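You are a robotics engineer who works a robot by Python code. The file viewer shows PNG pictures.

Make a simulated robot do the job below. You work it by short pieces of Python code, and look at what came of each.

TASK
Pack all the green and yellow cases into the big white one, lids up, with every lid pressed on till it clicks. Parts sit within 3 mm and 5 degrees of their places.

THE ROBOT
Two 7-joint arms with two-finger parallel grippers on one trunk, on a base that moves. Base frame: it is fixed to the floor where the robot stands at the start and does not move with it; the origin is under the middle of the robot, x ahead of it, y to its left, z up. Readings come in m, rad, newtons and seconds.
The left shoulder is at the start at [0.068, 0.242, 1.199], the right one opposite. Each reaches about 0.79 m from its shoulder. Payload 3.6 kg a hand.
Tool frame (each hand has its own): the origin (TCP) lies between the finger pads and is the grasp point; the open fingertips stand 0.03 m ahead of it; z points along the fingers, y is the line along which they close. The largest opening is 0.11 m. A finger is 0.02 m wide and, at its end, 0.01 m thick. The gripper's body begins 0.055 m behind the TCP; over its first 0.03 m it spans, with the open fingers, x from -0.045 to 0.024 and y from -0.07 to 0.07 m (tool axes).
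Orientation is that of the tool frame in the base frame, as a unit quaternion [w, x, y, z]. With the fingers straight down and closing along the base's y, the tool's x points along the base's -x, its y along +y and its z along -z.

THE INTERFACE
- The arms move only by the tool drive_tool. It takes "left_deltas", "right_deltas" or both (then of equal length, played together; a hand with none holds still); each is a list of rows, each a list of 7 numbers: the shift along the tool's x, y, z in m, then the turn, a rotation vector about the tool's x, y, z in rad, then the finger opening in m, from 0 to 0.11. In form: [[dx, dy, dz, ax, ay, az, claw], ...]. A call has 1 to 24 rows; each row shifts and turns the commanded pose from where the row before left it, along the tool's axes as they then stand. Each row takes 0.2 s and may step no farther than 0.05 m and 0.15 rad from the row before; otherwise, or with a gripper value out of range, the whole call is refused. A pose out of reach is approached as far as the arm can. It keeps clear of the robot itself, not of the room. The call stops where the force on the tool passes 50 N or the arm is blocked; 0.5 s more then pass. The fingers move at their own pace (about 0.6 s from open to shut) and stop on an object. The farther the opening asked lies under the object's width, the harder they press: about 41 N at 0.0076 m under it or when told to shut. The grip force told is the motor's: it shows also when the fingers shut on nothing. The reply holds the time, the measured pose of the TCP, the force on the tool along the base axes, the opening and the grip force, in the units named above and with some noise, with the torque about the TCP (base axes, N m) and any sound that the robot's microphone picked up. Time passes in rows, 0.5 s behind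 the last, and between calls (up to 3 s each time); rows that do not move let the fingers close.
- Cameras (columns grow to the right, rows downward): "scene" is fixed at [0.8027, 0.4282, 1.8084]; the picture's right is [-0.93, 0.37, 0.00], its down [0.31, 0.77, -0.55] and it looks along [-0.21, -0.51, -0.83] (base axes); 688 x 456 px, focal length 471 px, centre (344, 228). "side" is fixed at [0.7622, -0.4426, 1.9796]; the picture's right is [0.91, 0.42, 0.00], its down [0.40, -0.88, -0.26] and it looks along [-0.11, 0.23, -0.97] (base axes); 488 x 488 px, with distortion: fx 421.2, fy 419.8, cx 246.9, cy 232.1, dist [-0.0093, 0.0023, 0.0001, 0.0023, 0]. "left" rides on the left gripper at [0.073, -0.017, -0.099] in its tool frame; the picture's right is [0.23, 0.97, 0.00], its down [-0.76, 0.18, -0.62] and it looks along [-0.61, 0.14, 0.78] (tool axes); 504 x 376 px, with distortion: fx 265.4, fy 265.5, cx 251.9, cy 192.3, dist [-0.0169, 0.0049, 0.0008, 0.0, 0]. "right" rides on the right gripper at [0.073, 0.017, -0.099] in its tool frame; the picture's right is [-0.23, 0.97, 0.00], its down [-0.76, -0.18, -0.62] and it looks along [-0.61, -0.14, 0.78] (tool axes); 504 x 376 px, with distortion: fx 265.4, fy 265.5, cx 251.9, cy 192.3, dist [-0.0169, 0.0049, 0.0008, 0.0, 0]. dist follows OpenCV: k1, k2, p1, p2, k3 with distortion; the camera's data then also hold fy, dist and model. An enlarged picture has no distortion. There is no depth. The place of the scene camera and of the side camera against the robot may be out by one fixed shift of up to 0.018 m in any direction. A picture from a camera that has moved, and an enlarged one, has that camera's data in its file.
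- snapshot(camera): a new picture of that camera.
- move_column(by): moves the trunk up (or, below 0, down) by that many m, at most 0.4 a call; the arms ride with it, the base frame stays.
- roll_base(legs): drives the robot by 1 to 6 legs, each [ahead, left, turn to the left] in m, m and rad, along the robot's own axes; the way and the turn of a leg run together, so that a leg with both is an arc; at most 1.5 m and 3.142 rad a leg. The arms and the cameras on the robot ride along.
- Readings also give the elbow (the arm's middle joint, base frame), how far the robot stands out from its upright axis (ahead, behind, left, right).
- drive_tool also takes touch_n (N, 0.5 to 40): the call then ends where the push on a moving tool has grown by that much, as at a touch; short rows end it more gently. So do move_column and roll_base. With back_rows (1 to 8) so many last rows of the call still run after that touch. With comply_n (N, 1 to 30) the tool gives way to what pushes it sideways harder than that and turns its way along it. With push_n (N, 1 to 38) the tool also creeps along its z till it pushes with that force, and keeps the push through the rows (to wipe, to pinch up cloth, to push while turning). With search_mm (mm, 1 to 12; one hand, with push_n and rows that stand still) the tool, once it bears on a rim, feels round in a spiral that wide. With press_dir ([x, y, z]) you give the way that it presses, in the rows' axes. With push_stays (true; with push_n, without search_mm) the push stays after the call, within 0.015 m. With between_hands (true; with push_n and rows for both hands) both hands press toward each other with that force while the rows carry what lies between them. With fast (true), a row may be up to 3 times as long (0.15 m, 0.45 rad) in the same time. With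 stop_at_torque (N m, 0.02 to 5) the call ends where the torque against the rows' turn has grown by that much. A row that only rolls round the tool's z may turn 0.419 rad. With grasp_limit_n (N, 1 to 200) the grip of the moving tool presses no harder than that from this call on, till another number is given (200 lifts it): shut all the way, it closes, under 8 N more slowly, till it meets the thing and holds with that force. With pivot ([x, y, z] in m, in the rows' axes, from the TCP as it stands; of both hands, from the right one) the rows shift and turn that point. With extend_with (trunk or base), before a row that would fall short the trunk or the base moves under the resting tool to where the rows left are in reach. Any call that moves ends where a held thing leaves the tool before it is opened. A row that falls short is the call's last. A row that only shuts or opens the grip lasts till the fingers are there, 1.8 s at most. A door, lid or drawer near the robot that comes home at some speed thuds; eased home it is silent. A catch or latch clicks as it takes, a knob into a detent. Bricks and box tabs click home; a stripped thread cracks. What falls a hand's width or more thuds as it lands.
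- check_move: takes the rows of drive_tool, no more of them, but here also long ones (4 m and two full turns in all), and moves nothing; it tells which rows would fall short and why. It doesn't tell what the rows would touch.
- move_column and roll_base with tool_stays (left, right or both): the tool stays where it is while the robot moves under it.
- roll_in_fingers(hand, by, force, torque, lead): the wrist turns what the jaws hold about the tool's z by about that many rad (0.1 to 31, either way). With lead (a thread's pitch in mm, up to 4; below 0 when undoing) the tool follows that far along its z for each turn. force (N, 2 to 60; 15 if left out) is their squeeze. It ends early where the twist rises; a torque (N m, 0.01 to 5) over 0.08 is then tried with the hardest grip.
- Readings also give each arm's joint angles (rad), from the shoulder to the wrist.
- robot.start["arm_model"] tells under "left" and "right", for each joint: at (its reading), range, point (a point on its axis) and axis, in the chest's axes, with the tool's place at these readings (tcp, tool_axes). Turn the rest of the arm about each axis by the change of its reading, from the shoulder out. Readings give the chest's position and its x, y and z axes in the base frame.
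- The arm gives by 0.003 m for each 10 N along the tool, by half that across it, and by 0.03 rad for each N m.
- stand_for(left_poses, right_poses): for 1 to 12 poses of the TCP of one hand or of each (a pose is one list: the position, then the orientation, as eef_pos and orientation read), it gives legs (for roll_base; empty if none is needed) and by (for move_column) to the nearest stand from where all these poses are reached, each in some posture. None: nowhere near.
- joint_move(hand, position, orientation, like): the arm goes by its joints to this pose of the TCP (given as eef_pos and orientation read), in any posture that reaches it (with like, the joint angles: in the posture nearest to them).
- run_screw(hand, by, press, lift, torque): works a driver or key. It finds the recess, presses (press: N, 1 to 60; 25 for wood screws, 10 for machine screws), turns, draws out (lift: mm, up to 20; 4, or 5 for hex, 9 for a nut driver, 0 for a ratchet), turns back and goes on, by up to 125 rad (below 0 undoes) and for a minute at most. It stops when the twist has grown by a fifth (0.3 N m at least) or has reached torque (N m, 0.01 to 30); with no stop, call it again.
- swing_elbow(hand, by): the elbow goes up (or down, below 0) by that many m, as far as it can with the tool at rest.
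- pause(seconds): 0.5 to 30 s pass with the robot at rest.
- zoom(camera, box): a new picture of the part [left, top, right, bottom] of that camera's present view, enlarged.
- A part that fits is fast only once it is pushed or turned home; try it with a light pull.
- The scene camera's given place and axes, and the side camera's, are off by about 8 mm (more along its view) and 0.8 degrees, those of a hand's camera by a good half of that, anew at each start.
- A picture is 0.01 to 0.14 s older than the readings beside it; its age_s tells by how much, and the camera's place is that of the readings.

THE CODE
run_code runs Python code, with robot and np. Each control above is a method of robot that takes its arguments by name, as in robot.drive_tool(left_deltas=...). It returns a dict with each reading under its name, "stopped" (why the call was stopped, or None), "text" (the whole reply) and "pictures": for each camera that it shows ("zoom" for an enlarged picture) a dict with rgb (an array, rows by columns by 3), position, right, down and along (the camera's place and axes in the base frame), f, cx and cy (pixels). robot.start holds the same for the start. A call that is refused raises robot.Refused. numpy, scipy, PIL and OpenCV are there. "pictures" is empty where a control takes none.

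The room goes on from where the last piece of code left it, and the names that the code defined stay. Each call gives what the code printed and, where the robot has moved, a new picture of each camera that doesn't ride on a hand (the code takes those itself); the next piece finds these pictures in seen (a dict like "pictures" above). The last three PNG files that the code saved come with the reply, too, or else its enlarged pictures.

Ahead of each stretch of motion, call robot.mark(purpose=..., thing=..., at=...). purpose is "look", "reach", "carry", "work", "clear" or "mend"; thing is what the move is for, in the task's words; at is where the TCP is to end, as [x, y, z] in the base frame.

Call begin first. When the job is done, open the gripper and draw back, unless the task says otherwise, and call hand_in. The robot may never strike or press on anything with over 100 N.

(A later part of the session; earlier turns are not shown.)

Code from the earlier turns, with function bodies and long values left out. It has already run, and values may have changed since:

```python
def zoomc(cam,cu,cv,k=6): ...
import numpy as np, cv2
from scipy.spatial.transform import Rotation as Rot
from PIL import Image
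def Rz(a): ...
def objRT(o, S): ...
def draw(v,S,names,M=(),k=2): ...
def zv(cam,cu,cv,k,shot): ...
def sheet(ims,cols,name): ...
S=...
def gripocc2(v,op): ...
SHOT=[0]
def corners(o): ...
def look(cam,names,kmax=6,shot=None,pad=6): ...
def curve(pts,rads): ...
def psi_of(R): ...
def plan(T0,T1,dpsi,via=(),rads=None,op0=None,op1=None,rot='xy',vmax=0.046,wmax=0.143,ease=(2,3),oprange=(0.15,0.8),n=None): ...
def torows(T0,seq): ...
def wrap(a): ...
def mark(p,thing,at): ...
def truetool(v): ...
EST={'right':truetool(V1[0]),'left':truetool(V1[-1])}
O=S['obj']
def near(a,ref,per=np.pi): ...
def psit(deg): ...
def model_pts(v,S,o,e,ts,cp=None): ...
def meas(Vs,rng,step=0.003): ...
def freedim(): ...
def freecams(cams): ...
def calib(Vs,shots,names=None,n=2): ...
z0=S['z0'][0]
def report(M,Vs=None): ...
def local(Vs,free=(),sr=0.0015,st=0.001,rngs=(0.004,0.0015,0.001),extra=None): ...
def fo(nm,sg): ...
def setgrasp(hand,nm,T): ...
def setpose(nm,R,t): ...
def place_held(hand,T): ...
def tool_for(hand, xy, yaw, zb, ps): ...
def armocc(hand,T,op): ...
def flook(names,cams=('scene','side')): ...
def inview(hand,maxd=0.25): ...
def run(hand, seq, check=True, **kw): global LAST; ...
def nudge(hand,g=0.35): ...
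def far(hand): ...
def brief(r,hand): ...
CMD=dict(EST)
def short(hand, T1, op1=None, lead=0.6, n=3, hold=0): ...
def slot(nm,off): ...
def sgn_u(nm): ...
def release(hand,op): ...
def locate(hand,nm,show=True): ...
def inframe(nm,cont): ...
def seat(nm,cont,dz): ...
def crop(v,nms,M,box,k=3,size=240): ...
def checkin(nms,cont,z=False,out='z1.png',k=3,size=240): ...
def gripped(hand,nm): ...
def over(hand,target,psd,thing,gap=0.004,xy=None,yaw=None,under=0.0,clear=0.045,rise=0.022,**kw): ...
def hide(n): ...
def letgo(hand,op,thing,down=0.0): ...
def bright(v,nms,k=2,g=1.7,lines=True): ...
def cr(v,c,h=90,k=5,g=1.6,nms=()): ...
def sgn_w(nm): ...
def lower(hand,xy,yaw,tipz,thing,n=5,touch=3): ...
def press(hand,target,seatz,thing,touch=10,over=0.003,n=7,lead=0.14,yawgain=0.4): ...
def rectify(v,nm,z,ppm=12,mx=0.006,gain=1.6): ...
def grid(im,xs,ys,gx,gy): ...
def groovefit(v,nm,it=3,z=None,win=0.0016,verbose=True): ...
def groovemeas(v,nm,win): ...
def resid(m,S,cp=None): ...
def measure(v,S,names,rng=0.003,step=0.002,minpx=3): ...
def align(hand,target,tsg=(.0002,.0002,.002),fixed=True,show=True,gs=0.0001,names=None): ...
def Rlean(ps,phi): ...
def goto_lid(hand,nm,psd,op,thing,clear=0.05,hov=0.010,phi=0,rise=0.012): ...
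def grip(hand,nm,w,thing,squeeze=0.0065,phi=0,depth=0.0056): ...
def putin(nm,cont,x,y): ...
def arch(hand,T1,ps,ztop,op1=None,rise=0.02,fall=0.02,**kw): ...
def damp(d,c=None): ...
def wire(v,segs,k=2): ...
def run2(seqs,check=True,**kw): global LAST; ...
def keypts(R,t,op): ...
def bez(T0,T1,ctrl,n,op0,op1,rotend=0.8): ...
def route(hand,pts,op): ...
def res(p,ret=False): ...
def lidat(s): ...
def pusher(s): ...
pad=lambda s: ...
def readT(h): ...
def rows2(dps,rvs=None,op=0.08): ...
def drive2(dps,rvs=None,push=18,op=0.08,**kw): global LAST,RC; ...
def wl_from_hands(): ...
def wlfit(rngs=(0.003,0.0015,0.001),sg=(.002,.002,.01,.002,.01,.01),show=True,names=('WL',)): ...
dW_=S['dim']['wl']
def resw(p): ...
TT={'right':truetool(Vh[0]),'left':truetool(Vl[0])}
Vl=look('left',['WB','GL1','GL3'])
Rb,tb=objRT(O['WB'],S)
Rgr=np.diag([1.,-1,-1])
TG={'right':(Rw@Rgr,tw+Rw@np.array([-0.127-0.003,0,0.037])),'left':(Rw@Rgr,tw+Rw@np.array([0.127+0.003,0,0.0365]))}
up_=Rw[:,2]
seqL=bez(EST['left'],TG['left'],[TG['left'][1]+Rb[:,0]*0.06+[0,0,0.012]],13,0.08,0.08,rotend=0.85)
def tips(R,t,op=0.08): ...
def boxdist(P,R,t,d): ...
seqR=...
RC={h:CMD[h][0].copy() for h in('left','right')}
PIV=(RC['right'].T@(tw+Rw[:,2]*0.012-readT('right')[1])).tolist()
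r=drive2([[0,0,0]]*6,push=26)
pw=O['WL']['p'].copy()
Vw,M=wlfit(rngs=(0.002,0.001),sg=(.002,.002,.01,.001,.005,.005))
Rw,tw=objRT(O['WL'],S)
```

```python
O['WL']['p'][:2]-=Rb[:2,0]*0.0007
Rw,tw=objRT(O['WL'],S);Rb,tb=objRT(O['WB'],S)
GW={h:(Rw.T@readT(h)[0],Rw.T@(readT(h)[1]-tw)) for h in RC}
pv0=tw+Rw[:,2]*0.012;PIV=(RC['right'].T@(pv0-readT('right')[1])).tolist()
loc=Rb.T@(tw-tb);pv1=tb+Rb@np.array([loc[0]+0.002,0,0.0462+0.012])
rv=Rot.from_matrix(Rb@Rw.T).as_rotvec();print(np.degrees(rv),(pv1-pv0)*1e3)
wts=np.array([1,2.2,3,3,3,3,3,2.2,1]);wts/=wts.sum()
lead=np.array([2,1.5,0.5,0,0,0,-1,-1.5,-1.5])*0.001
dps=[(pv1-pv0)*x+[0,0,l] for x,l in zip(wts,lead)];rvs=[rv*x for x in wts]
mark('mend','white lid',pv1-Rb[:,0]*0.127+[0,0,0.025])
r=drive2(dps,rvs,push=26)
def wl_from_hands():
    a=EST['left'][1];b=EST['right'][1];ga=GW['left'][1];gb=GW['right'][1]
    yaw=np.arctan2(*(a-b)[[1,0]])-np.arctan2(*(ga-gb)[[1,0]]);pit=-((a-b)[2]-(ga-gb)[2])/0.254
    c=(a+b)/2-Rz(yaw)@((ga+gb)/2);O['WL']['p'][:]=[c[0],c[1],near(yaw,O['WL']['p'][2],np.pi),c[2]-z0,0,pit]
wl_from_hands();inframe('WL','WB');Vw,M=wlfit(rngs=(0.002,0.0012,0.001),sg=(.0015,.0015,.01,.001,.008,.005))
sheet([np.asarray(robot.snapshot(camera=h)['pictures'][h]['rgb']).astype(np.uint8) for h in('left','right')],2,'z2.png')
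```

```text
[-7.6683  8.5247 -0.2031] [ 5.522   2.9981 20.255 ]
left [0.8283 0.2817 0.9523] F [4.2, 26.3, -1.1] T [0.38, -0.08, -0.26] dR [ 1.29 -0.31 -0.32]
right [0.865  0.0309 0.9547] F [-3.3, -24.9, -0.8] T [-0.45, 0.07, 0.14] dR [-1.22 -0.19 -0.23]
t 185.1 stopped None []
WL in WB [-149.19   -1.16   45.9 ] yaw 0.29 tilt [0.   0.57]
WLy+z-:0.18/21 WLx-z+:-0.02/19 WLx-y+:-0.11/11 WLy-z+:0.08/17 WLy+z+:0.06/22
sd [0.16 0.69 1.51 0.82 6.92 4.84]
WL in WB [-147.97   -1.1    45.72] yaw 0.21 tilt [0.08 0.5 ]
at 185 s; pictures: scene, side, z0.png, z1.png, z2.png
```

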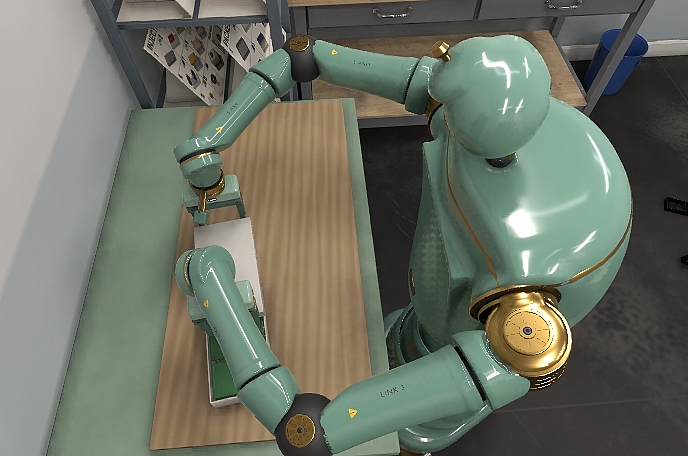

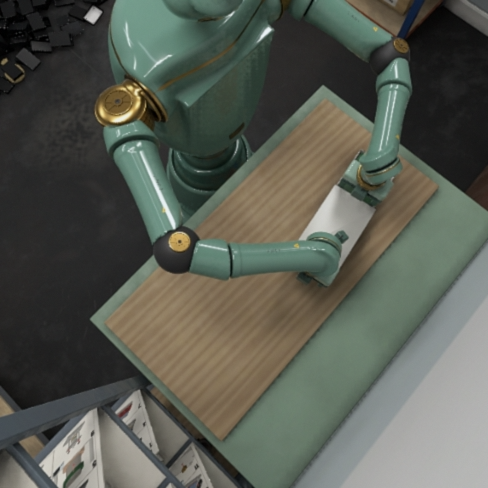

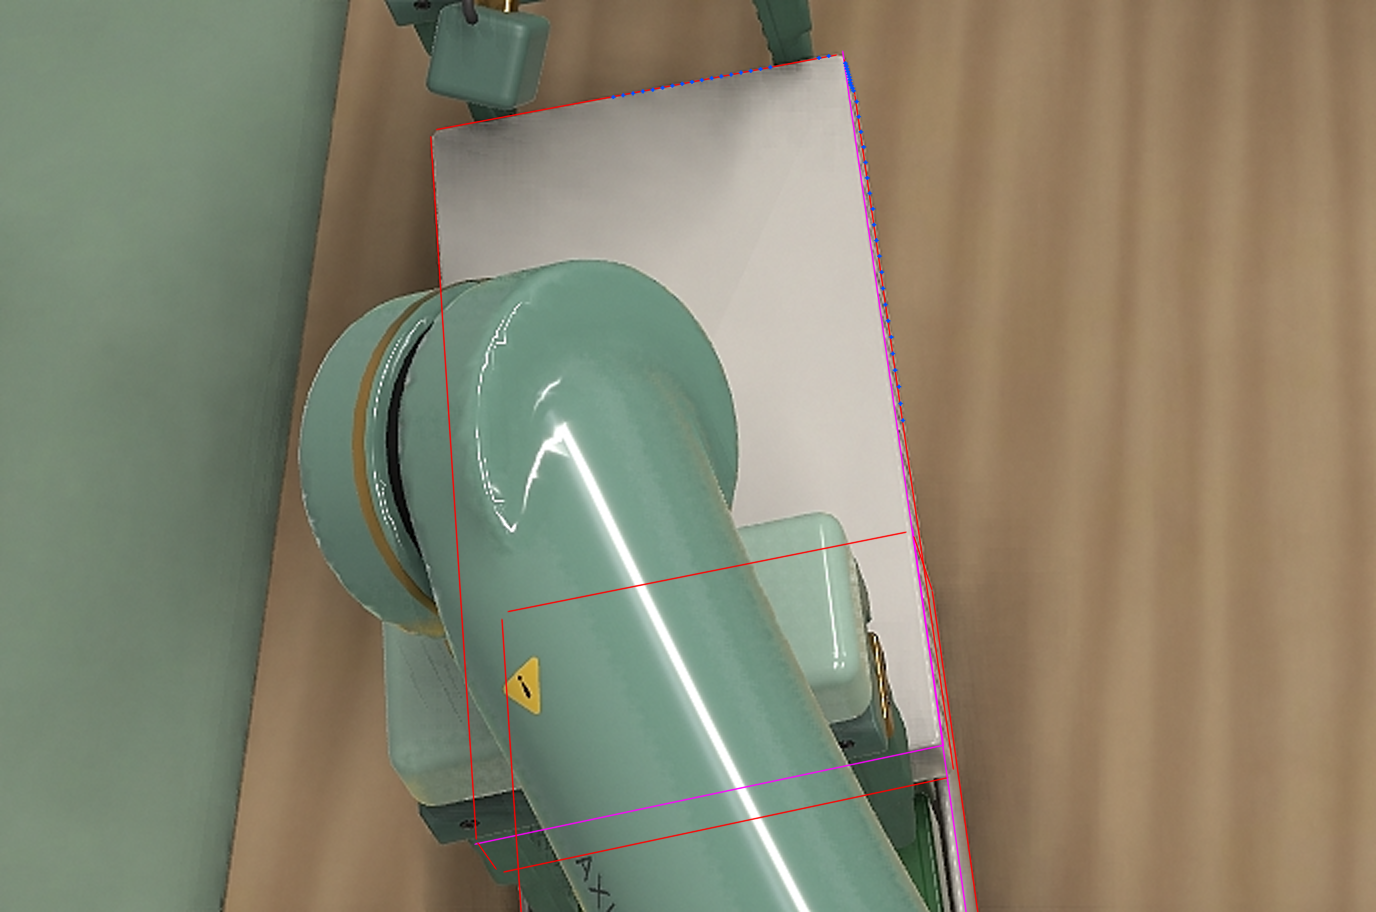

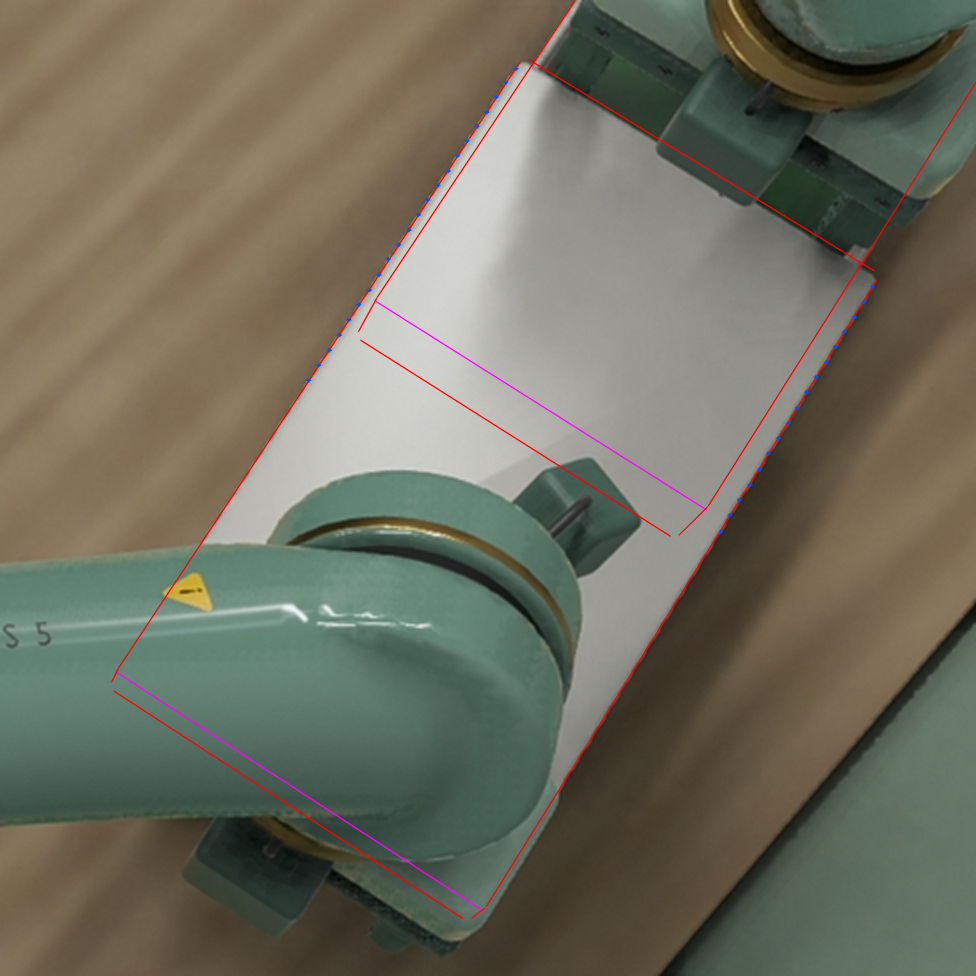

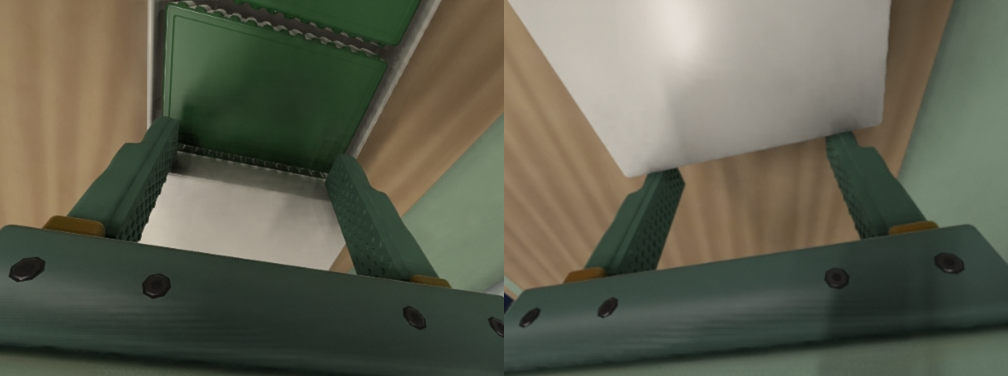

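```python
ref={h:np.asarray(robot.snapshot(camera=h)['pictures'][h]['rgb']).astype(np.uint8) for h in('left','right')}
Rw,tw=objRT(O['WL'],S);Rb,tb=objRT(O['WB'],S)
pv0=tw+Rw[:,2]*0.012;PIV=(RC['right'].T@(pv0-readT('right')[1])).tolist()
pv1=tb+Rb@np.array([0.0003,0,0.0455+0.012])
rv=Rot.from_matrix(Rb@Rw.T).as_rotvec()*0.7;print(np.degrees(rv),(pv1-pv0)*1e3)
wts=np.array([0.2,0.5,0.8]+[1]*15+[0.8,0.5,0.2]);wts/=wts.sum()
lead=np.zeros(len(wts));lead[:2]=0.0008;lead[-2:]=-0.0008
dps=[(pv1-pv0)*x+[0,0,l] for x,l in zip(wts,lead)];rvs=[rv*x for x in wts];print(np.linalg.norm(dps[8]))
mark('carry','white lid',pv1-Rb[:,0]*0.127+[0,0,0.025])
r=drive2(dps,rvs,push=26)
wl_from_hands();inframe('WL','WB');Vw,M=wlfit(rngs=(0.002,0.0012,0.001),sg=(.0015,.0015,.01,.001,.008,.005))
now={h:np.asarray(robot.snapshot(camera=h)['pictures'][h]['rgb']).astype(np.uint8) for h in('left','right')}
sheet([ref['left'],ref['right'],now['left'],now['right']],2,'z2.png')
```

```text
[ 0.3337 -0.1144 -0.1442] [ 23.3684 146.3128  -0.2161]
0.008231521832798308
left [0.8064 0.4287 0.9551] F [4.6, 25.1, -0.1] T [0.42, -0.02, -0.2] dR [ 1.62 -0.08 -0.33]
right [0.8411 0.1772 0.9535] F [-3.2, -24.9, -1.9] T [-0.42, 0.01, 0.14] dR [-0.89  0.04 -0.08]
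t 189.8 stopped None []
WL in WB [-0.78  0.83 46.7 ] yaw -0.17 tilt [ 0.   -0.33]
WLy-z+:-0.06/4 WLy+z-:0.02/3 WLx-z+:-0.03/17 WLx-y+:-0.34/11 WLy-z+:0.09/9 WLy+z+:0.11/16 WLx+z+:-0.04/12
sd [0.12 0.26 1.25 0.25 5.53 4.75]
WL in WB [-0.7   0.74 45.57] yaw 0.09 tilt [ 0.24 -0.38]
at 190 s; pictures: scene, side, z0.png, z1.png, z2.png
```

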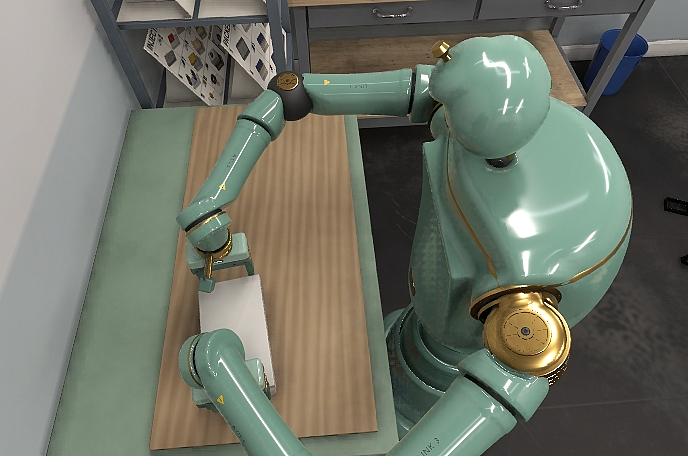

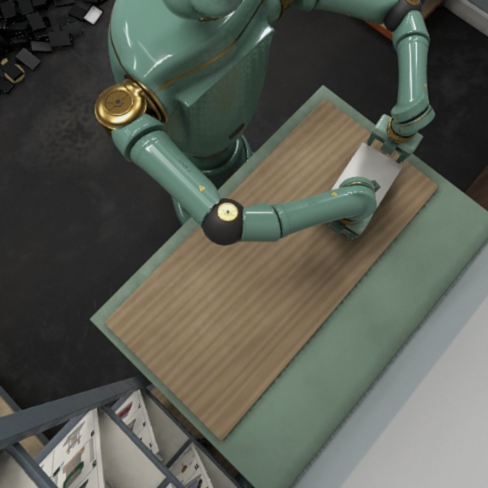

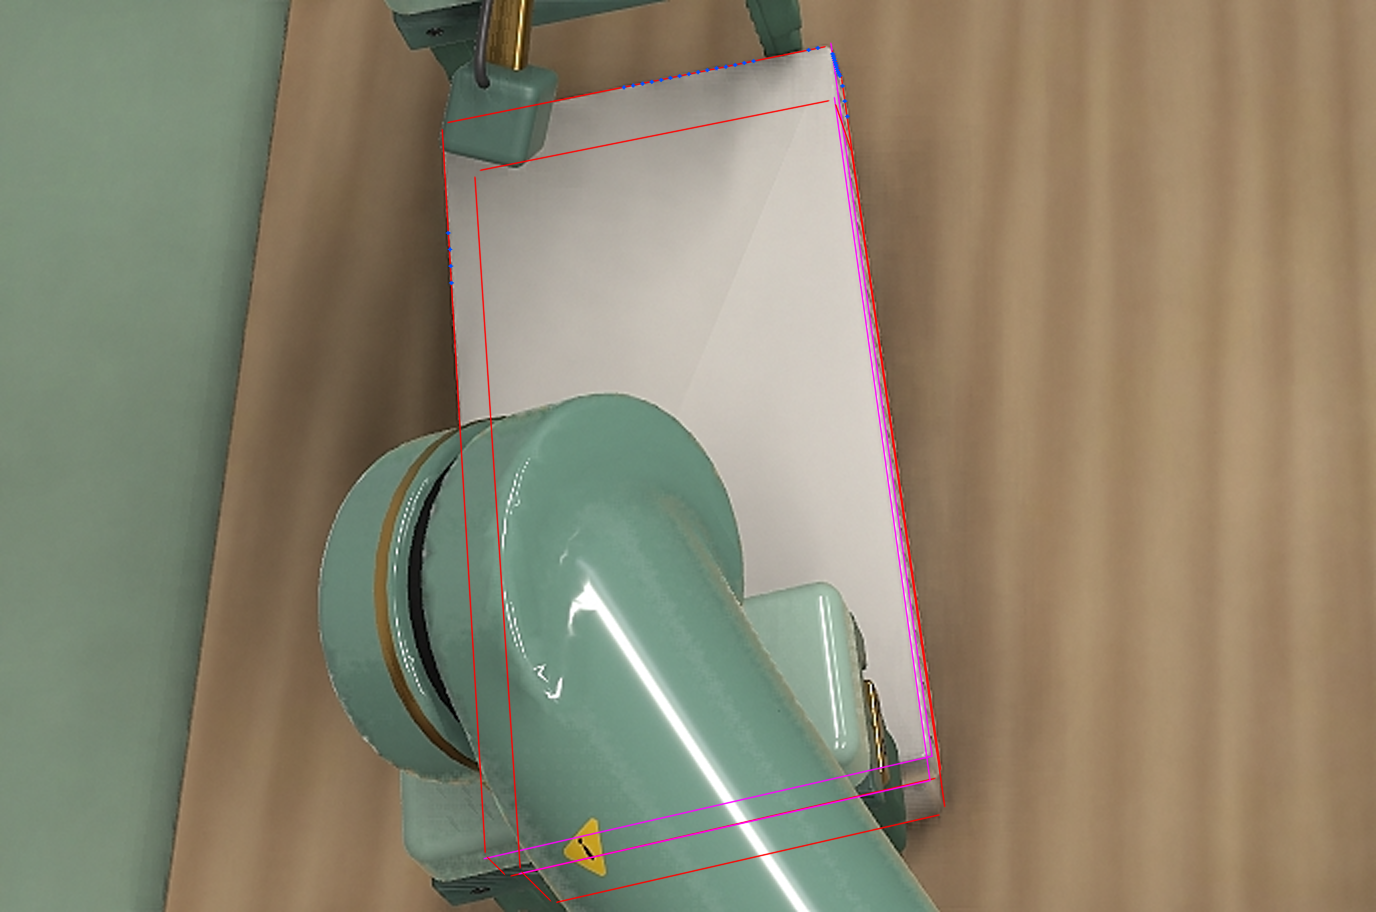

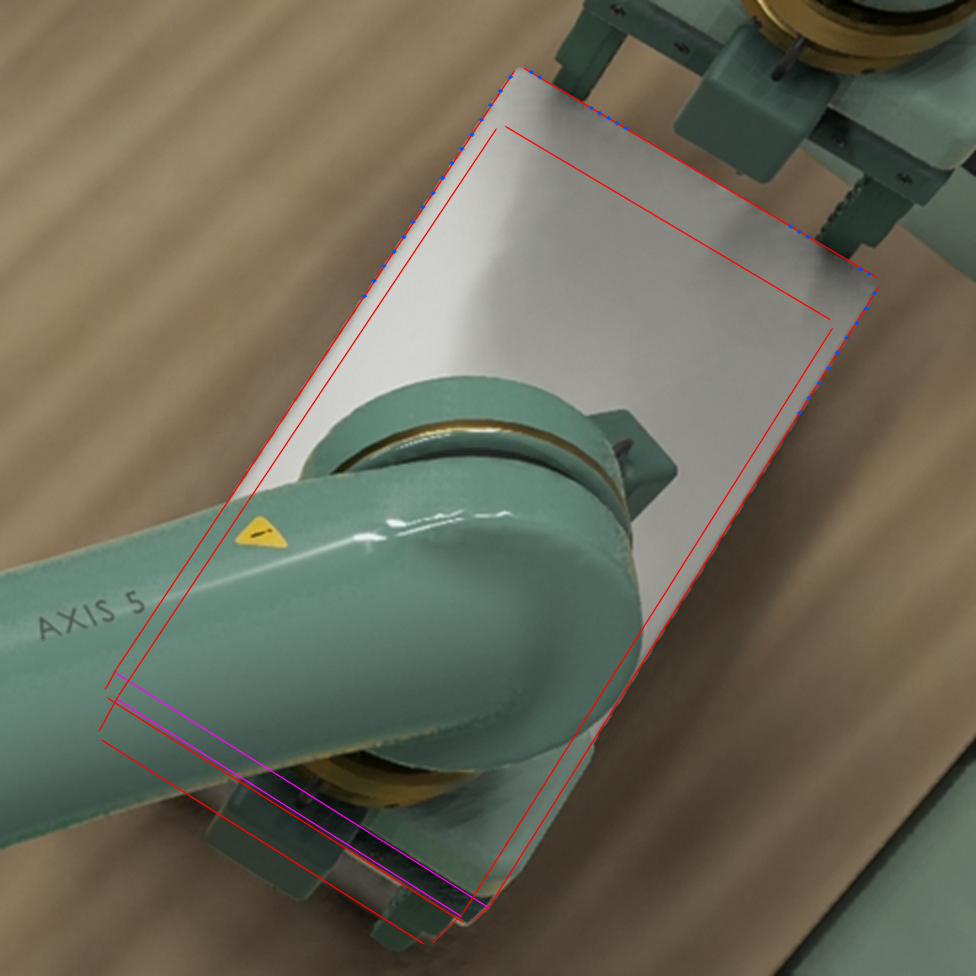

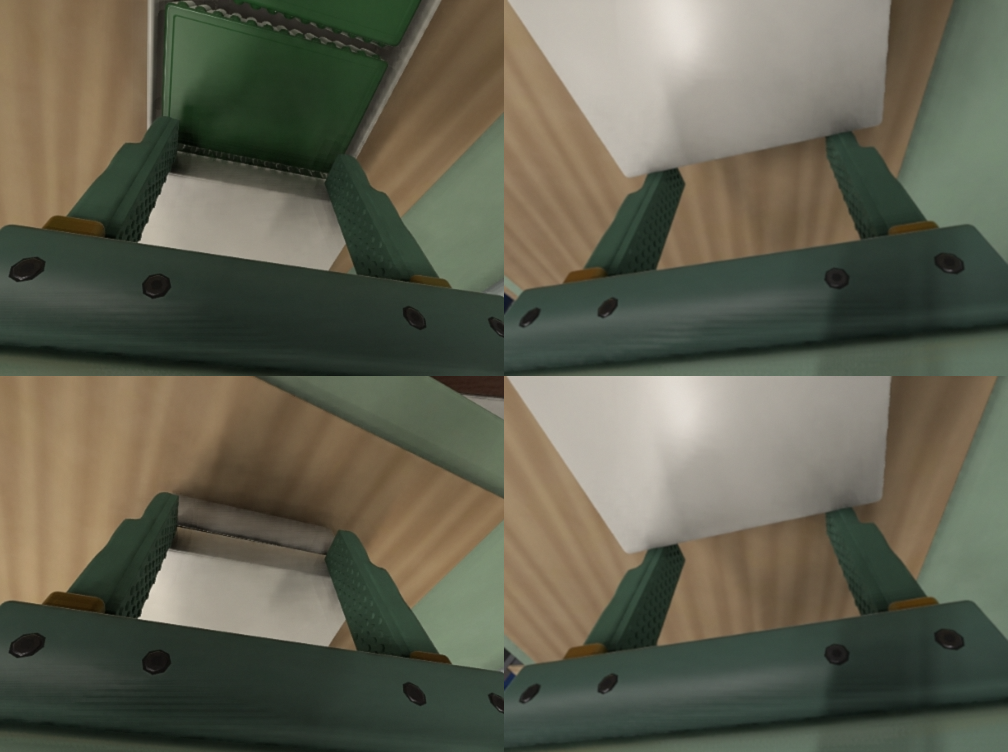

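```python
Vl=look('left',['WL','WB']);Vr=look('right',['WL']);Vf=flook(['WL','WB'])
Va=Vl+Vr+Vf
M,e,sd=local(Va,fo('WL',(.001,.001,.005,.001,.005,.005))+fo('WB',(.0003,.0003,.003)),rngs=(0.0015,0.001,0.001));report(M);inframe('WL','WB')
v=zv('left',252,160,2.2,Vl[0].shot);Image.fromarray(np.clip(draw(v,S,['WL','WB'],k=2)*1.4,0,255).astype(np.uint8)).save('z0.png')
Image.fromarray(np.clip(cv2.resize(v.rgb.astype(np.float32),None,fx=2,fy=2,interpolation=cv2.INTER_CUBIC)*1.5,0,255).astype(np.uint8)).save('z1.png')
v=zv('scene',268,335,4,'f');Image.fromarray(cv2.resize(v.rgb.astype(np.uint8),None,fx=2,fy=2,interpolation=cv2.INTER_CUBIC)).save('z2.png')
Rw,tw=objRT(O['WL'],S)
for h,V_ in(('left',Vl),('right',Vr)):print(h,(Rw.T@(truetool(V_[0])[1]-tw)*1e3).round(1))
```

```text
WBx+z-:0.05/38 WLy-z+:-0.05/4 WLy+z-:0.04/3 WLx-z+:0.01/17 WLx-y+:-0.26/11 WLy-z+:0.09/9 WLy+z+:0.11/16 WLx+z+:-0.01/12
WL in WB [-0.8   0.76 45.45] yaw 0.12 tilt [ 0.32 -0.43]
left [127.4   0.8  37.5]
Traceback (most recent call last):
  File "code126", line 8, in <module>
    for h,V_ in(('left',Vl),('right',Vr)):print(h,(Rw.T@(truetool(V_[0])[1]-tw)*1e3).round(1))
                                                                  ~~^^^
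IndexError: list index out of range
at 190 s; pictures: z0.png, z1.png, z2.png
```

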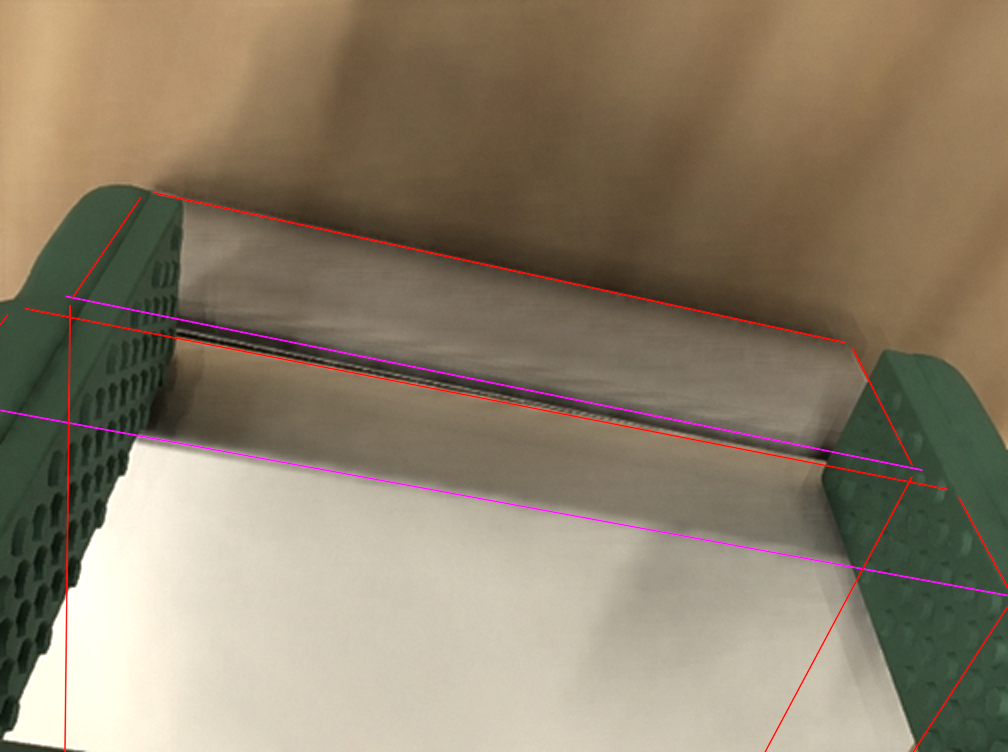

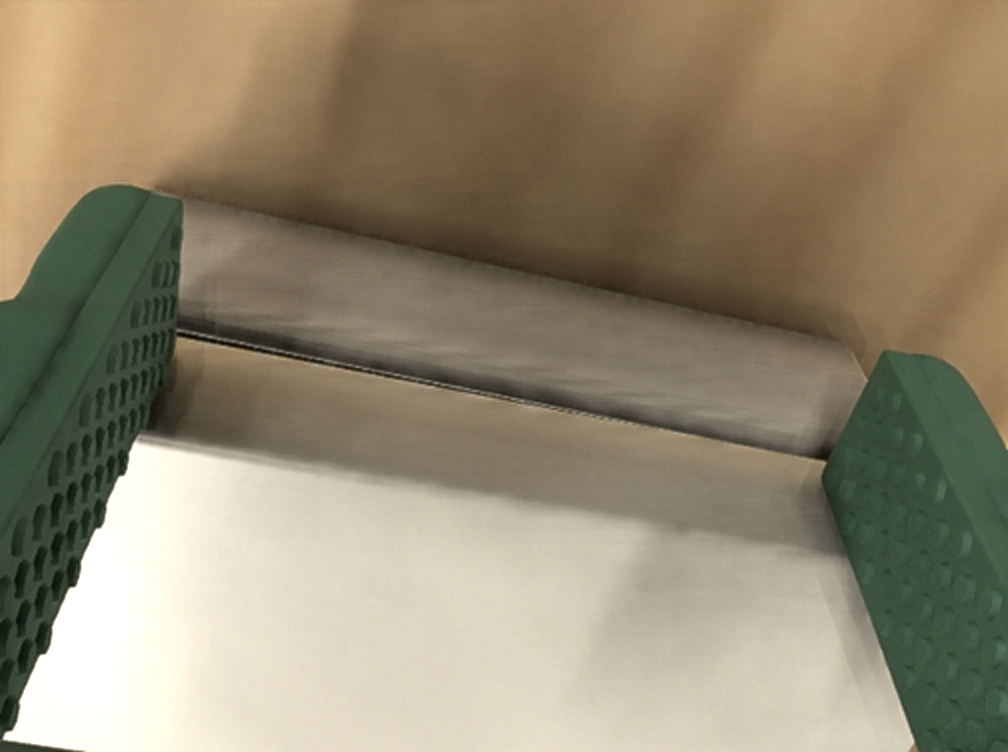

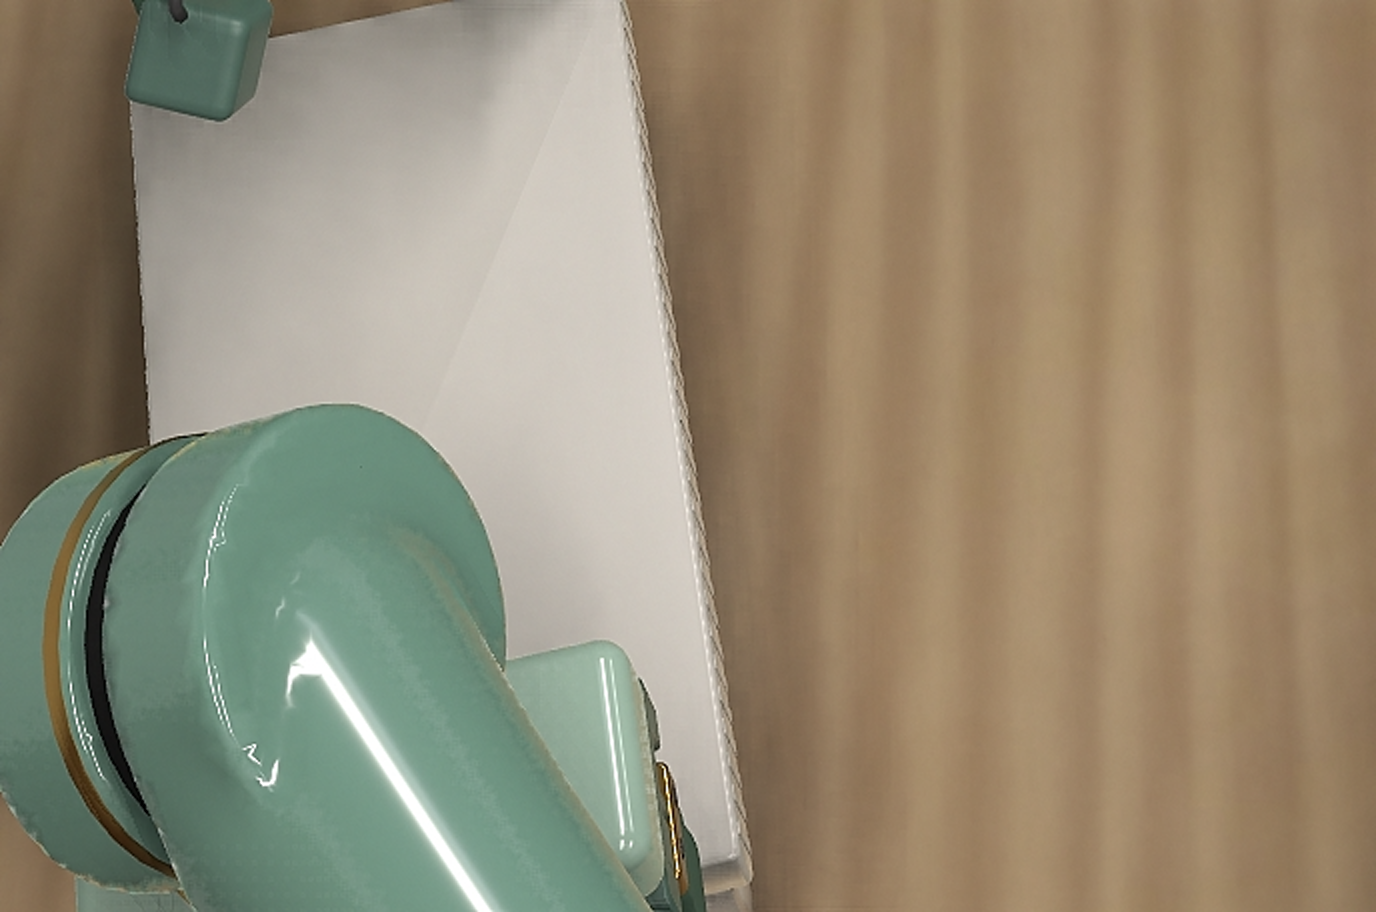

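```python
Rw,tw=objRT(O['WL'],S);Rb,tb=objRT(O['WB'],S)
GW={h:(Rw.T@readT(h)[0],Rw.T@(readT(h)[1]-tw)) for h in RC}
pv0=tw+Rw[:,2]*0.012;PIV=(RC['right'].T@(pv0-readT('right')[1])).tolist()
corr=Rb@np.array([0.0003,-0.0005,0]);rv=Rot.from_matrix(Rb@Rw.T).as_rotvec()*0.6
dz=np.array([1,2,2,2,2.5,3.5,4,4,3.5,2.5,2,1.5,1])/1000;print(dz.sum())
dps=[corr*(0.5 if i<2 else 0)-[0,0,z] for i,z in enumerate(dz)];rvs=[rv*(0.5 if i<2 else 0) for i in range(len(dz))]
mark('work','white lid',readT('right')[1]-[0,0,0.027])
try:
    r=drive2(dps,rvs,push=26,touch_n=12)
    wl_from_hands();inframe('WL','WB');Vw,M=wlfit(rngs=(0.002,0.0012,0.001),sg=(.0015,.0015,.01,.001,.008,.005))
    now={h:np.asarray(robot.snapshot(camera=h)['pictures'][h]['rgb']).astype(np.uint8) for h in('left','right')}
    sheet([ref['left'],ref['right'],now['left'],now['right']],2,'z2.png')
except robot.Refused as e: print('refused',e)
```

```text
0.0315
left [0.8084 0.4287 0.9269] F [1.3, 1.7, -1.3] T [0.06, -0.01, 0.02] dR [ 1.45 -0.47 -0.1 ]
right [0.8433 0.1774 0.9276] F [0.0, -2.1, -1.9] T [-0.05, -0.06, 0.08] dR [-1.04 -0.19 -0.17]
t 193.0 stopped stopped in row 13 (right hand): the force on the tool changed by as much as was asked; the commanded pose now lies on the row's line, as far along as the tool got ['heard: snap']
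WL in WB [-1.28 -1.57 18.4 ] yaw 0.18 tilt [0.   0.09]
WLy-z+:-0.07/6 WLy+z-:-0.09/28 WLx-z+:0.07/18 WLx-y+:-0.10/11 WLy-z+:0.11/9 WLy+z+:0.12/16 WLx+z+:0.06/10
sd [0.12 0.26 1.31 0.25 5.8  4.77]
WL in WB [-0.81  0.15 20.21] yaw 0.18 tilt [-0.02 -0.  ]
at 193 s; pictures: scene, side, z0.png, z1.png, z2.png
```

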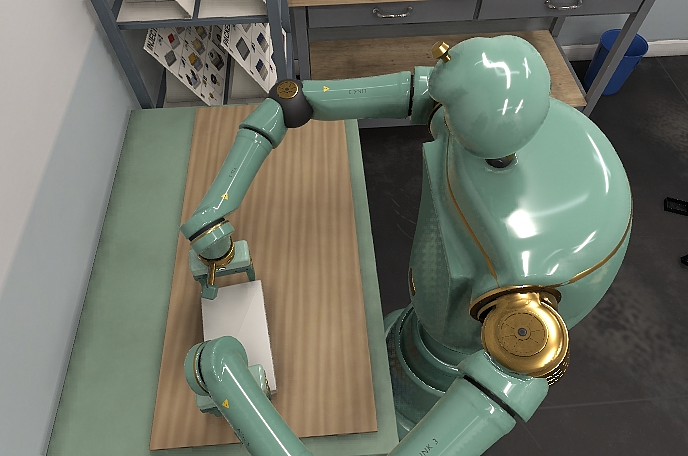

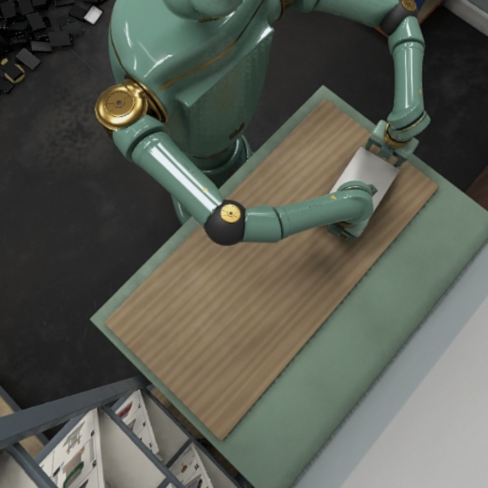

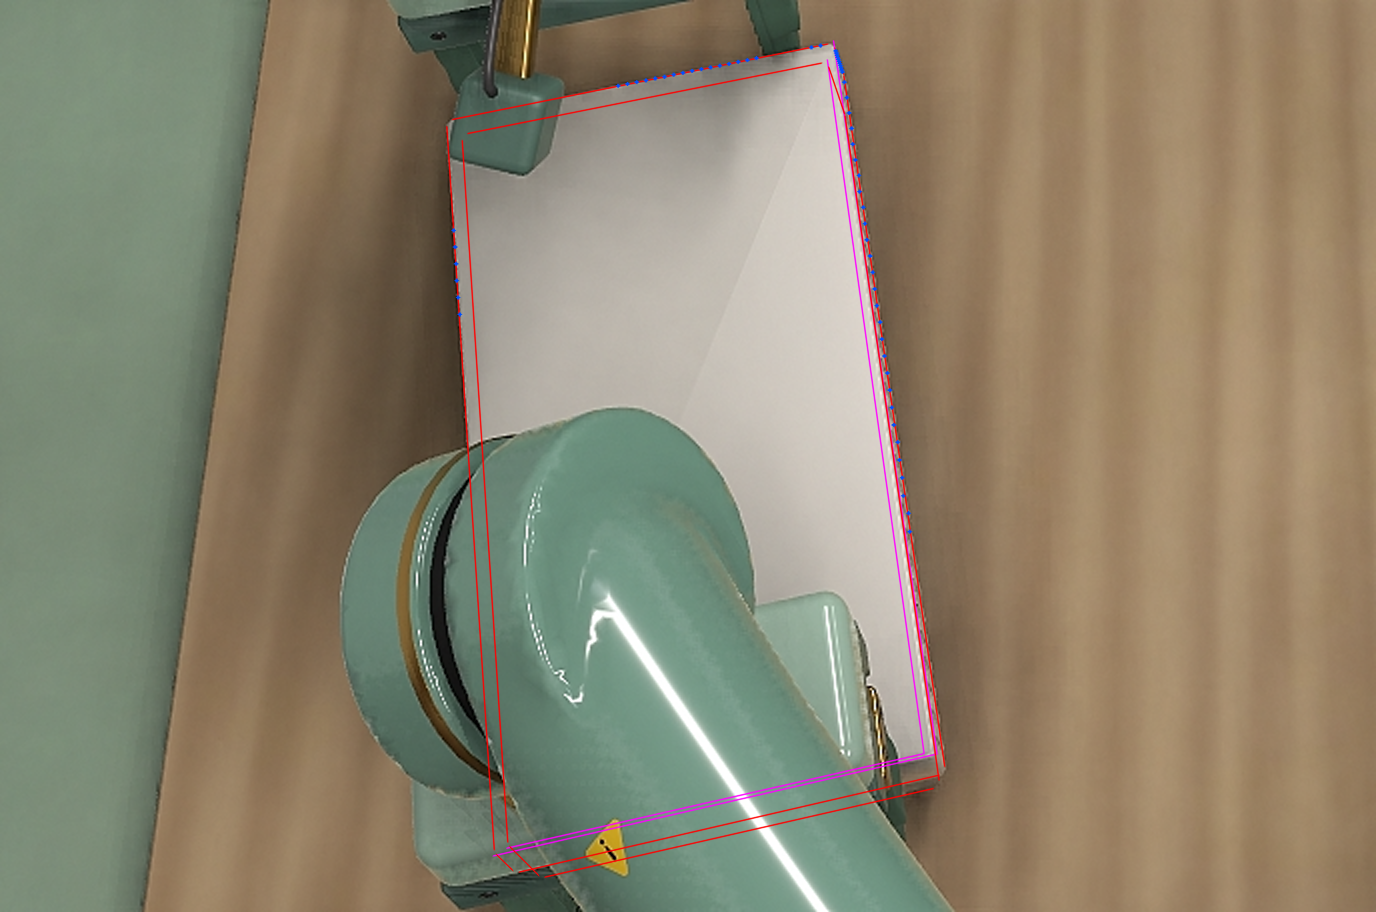

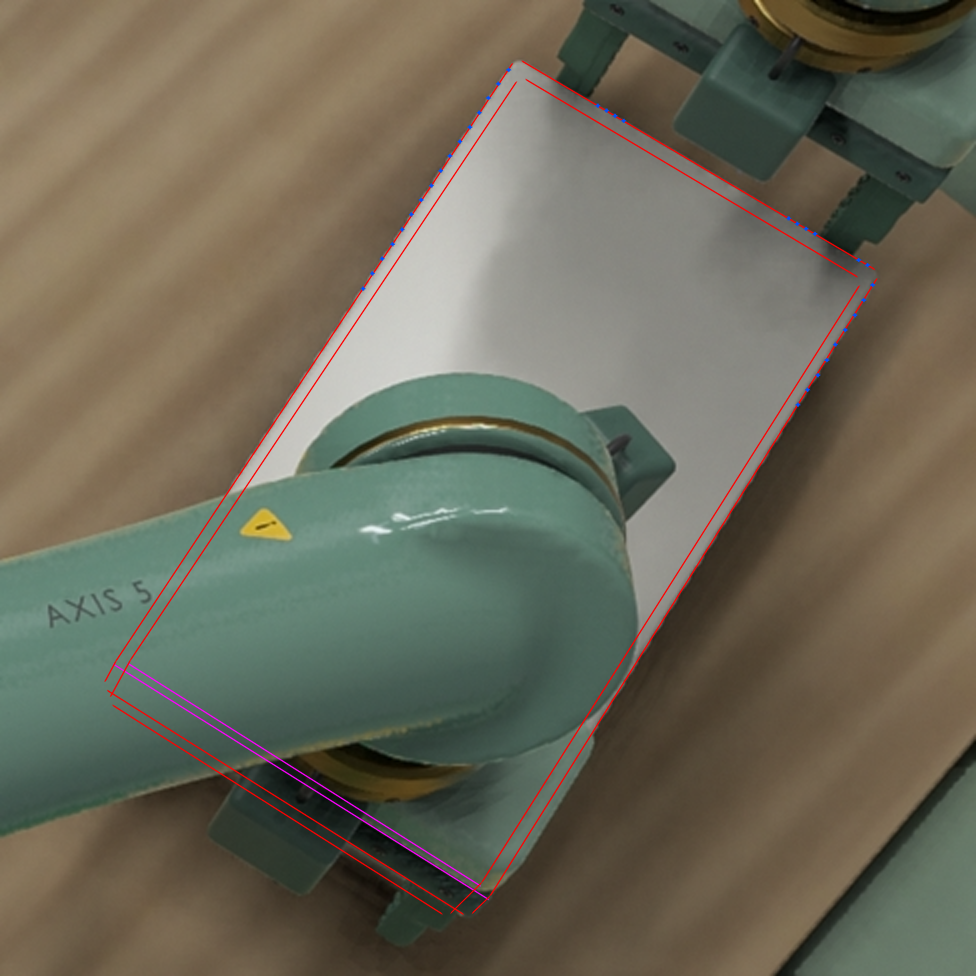

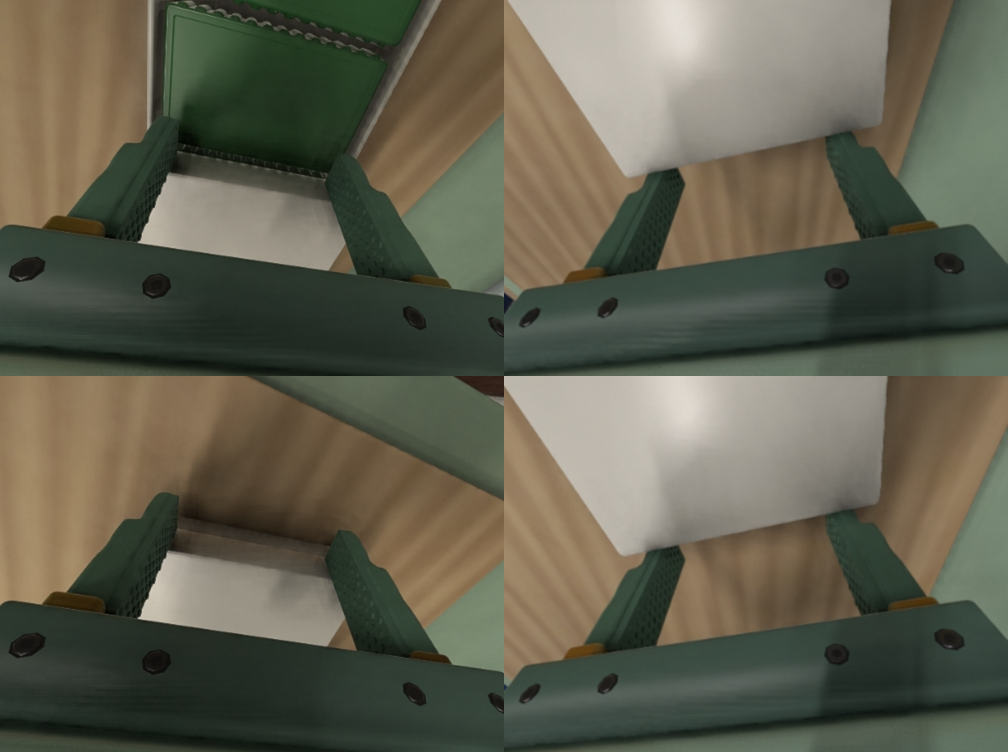

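```python
RC={h:readT(h)[0] for h in RC};Rw,tw=objRT(O['WL'],S)
PIV=(RC['right'].T@(tw+Rw[:,2]*0.012-readT('right')[1])).tolist()
SHOT[0]+=1;b0=zoomc('left',252,160,2.2);s0=zoomc('side',335,228,6);z_before={h:readT(h)[1][2] for h in RC}
mark('work','white lid',readT('right')[1]+[0,0,0.004])
r=drive2([[0,0,0]]*3+[[0,0,0.001],[0,0,0.0018],[0,0,0.0017]]+[[0,0,0]]*2,push=20);print(r['left_mean force'],r['right_mean force'],{h:round((readT(h)[1][2]-z_before[h])*1e3,1) for h in RC})
b1=zoomc('left',252,160,2.2);s1=zoomc('side',335,228,6)
g=lambda p,k=1.5:np.clip(cv2.resize(np.asarray(p['rgb']).astype(np.float32),None,fx=1.9,fy=1.9,interpolation=cv2.INTER_CUBIC)*k,0,255).astype(np.uint8)
sheet([g(b0),g(b1)],2,'z2.png')
O['WL']['p'][3]+=0.0035;Vw,M=wlfit(rngs=(0.002,0.0012,0.001),sg=(.0015,.0015,.01,.003,.008,.005))
```

```text
left [0.8099 0.4287 0.9292] F [4.2, 18.7, -3.2] T [0.29, -0.03, -0.08] dR [ 0.88 -0.15  0.  ]
right [0.8439 0.1779 0.9295] F [-4.5, -19.9, -3.8] T [-0.31, 0.02, 0.23] dR [-0.82 -0.1  -0.  ]
t 194.9 stopped None []
[3.37, 18.39, -2.55] [-3.41, -19.01, -3.22] {'left': np.float64(2.3), 'right': np.float64(1.9)}
WLy-z+:-0.03/4 WLy+z-:-0.04/2 WLx-z+:-0.00/15 WLx-y+:-0.13/11 WLy-z+:0.10/9 WLy+z+:0.11/16 WLx+z+:-0.01/8
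sd [0.12 0.25 1.28 0.26 6.19 4.79]
WL in WB [-0.81 -0.51 22.78] yaw 0.2 tilt [-0.01 -0.04]
at 195 s; pictures: scene, side, z2.png, z0.png, z1.png
```

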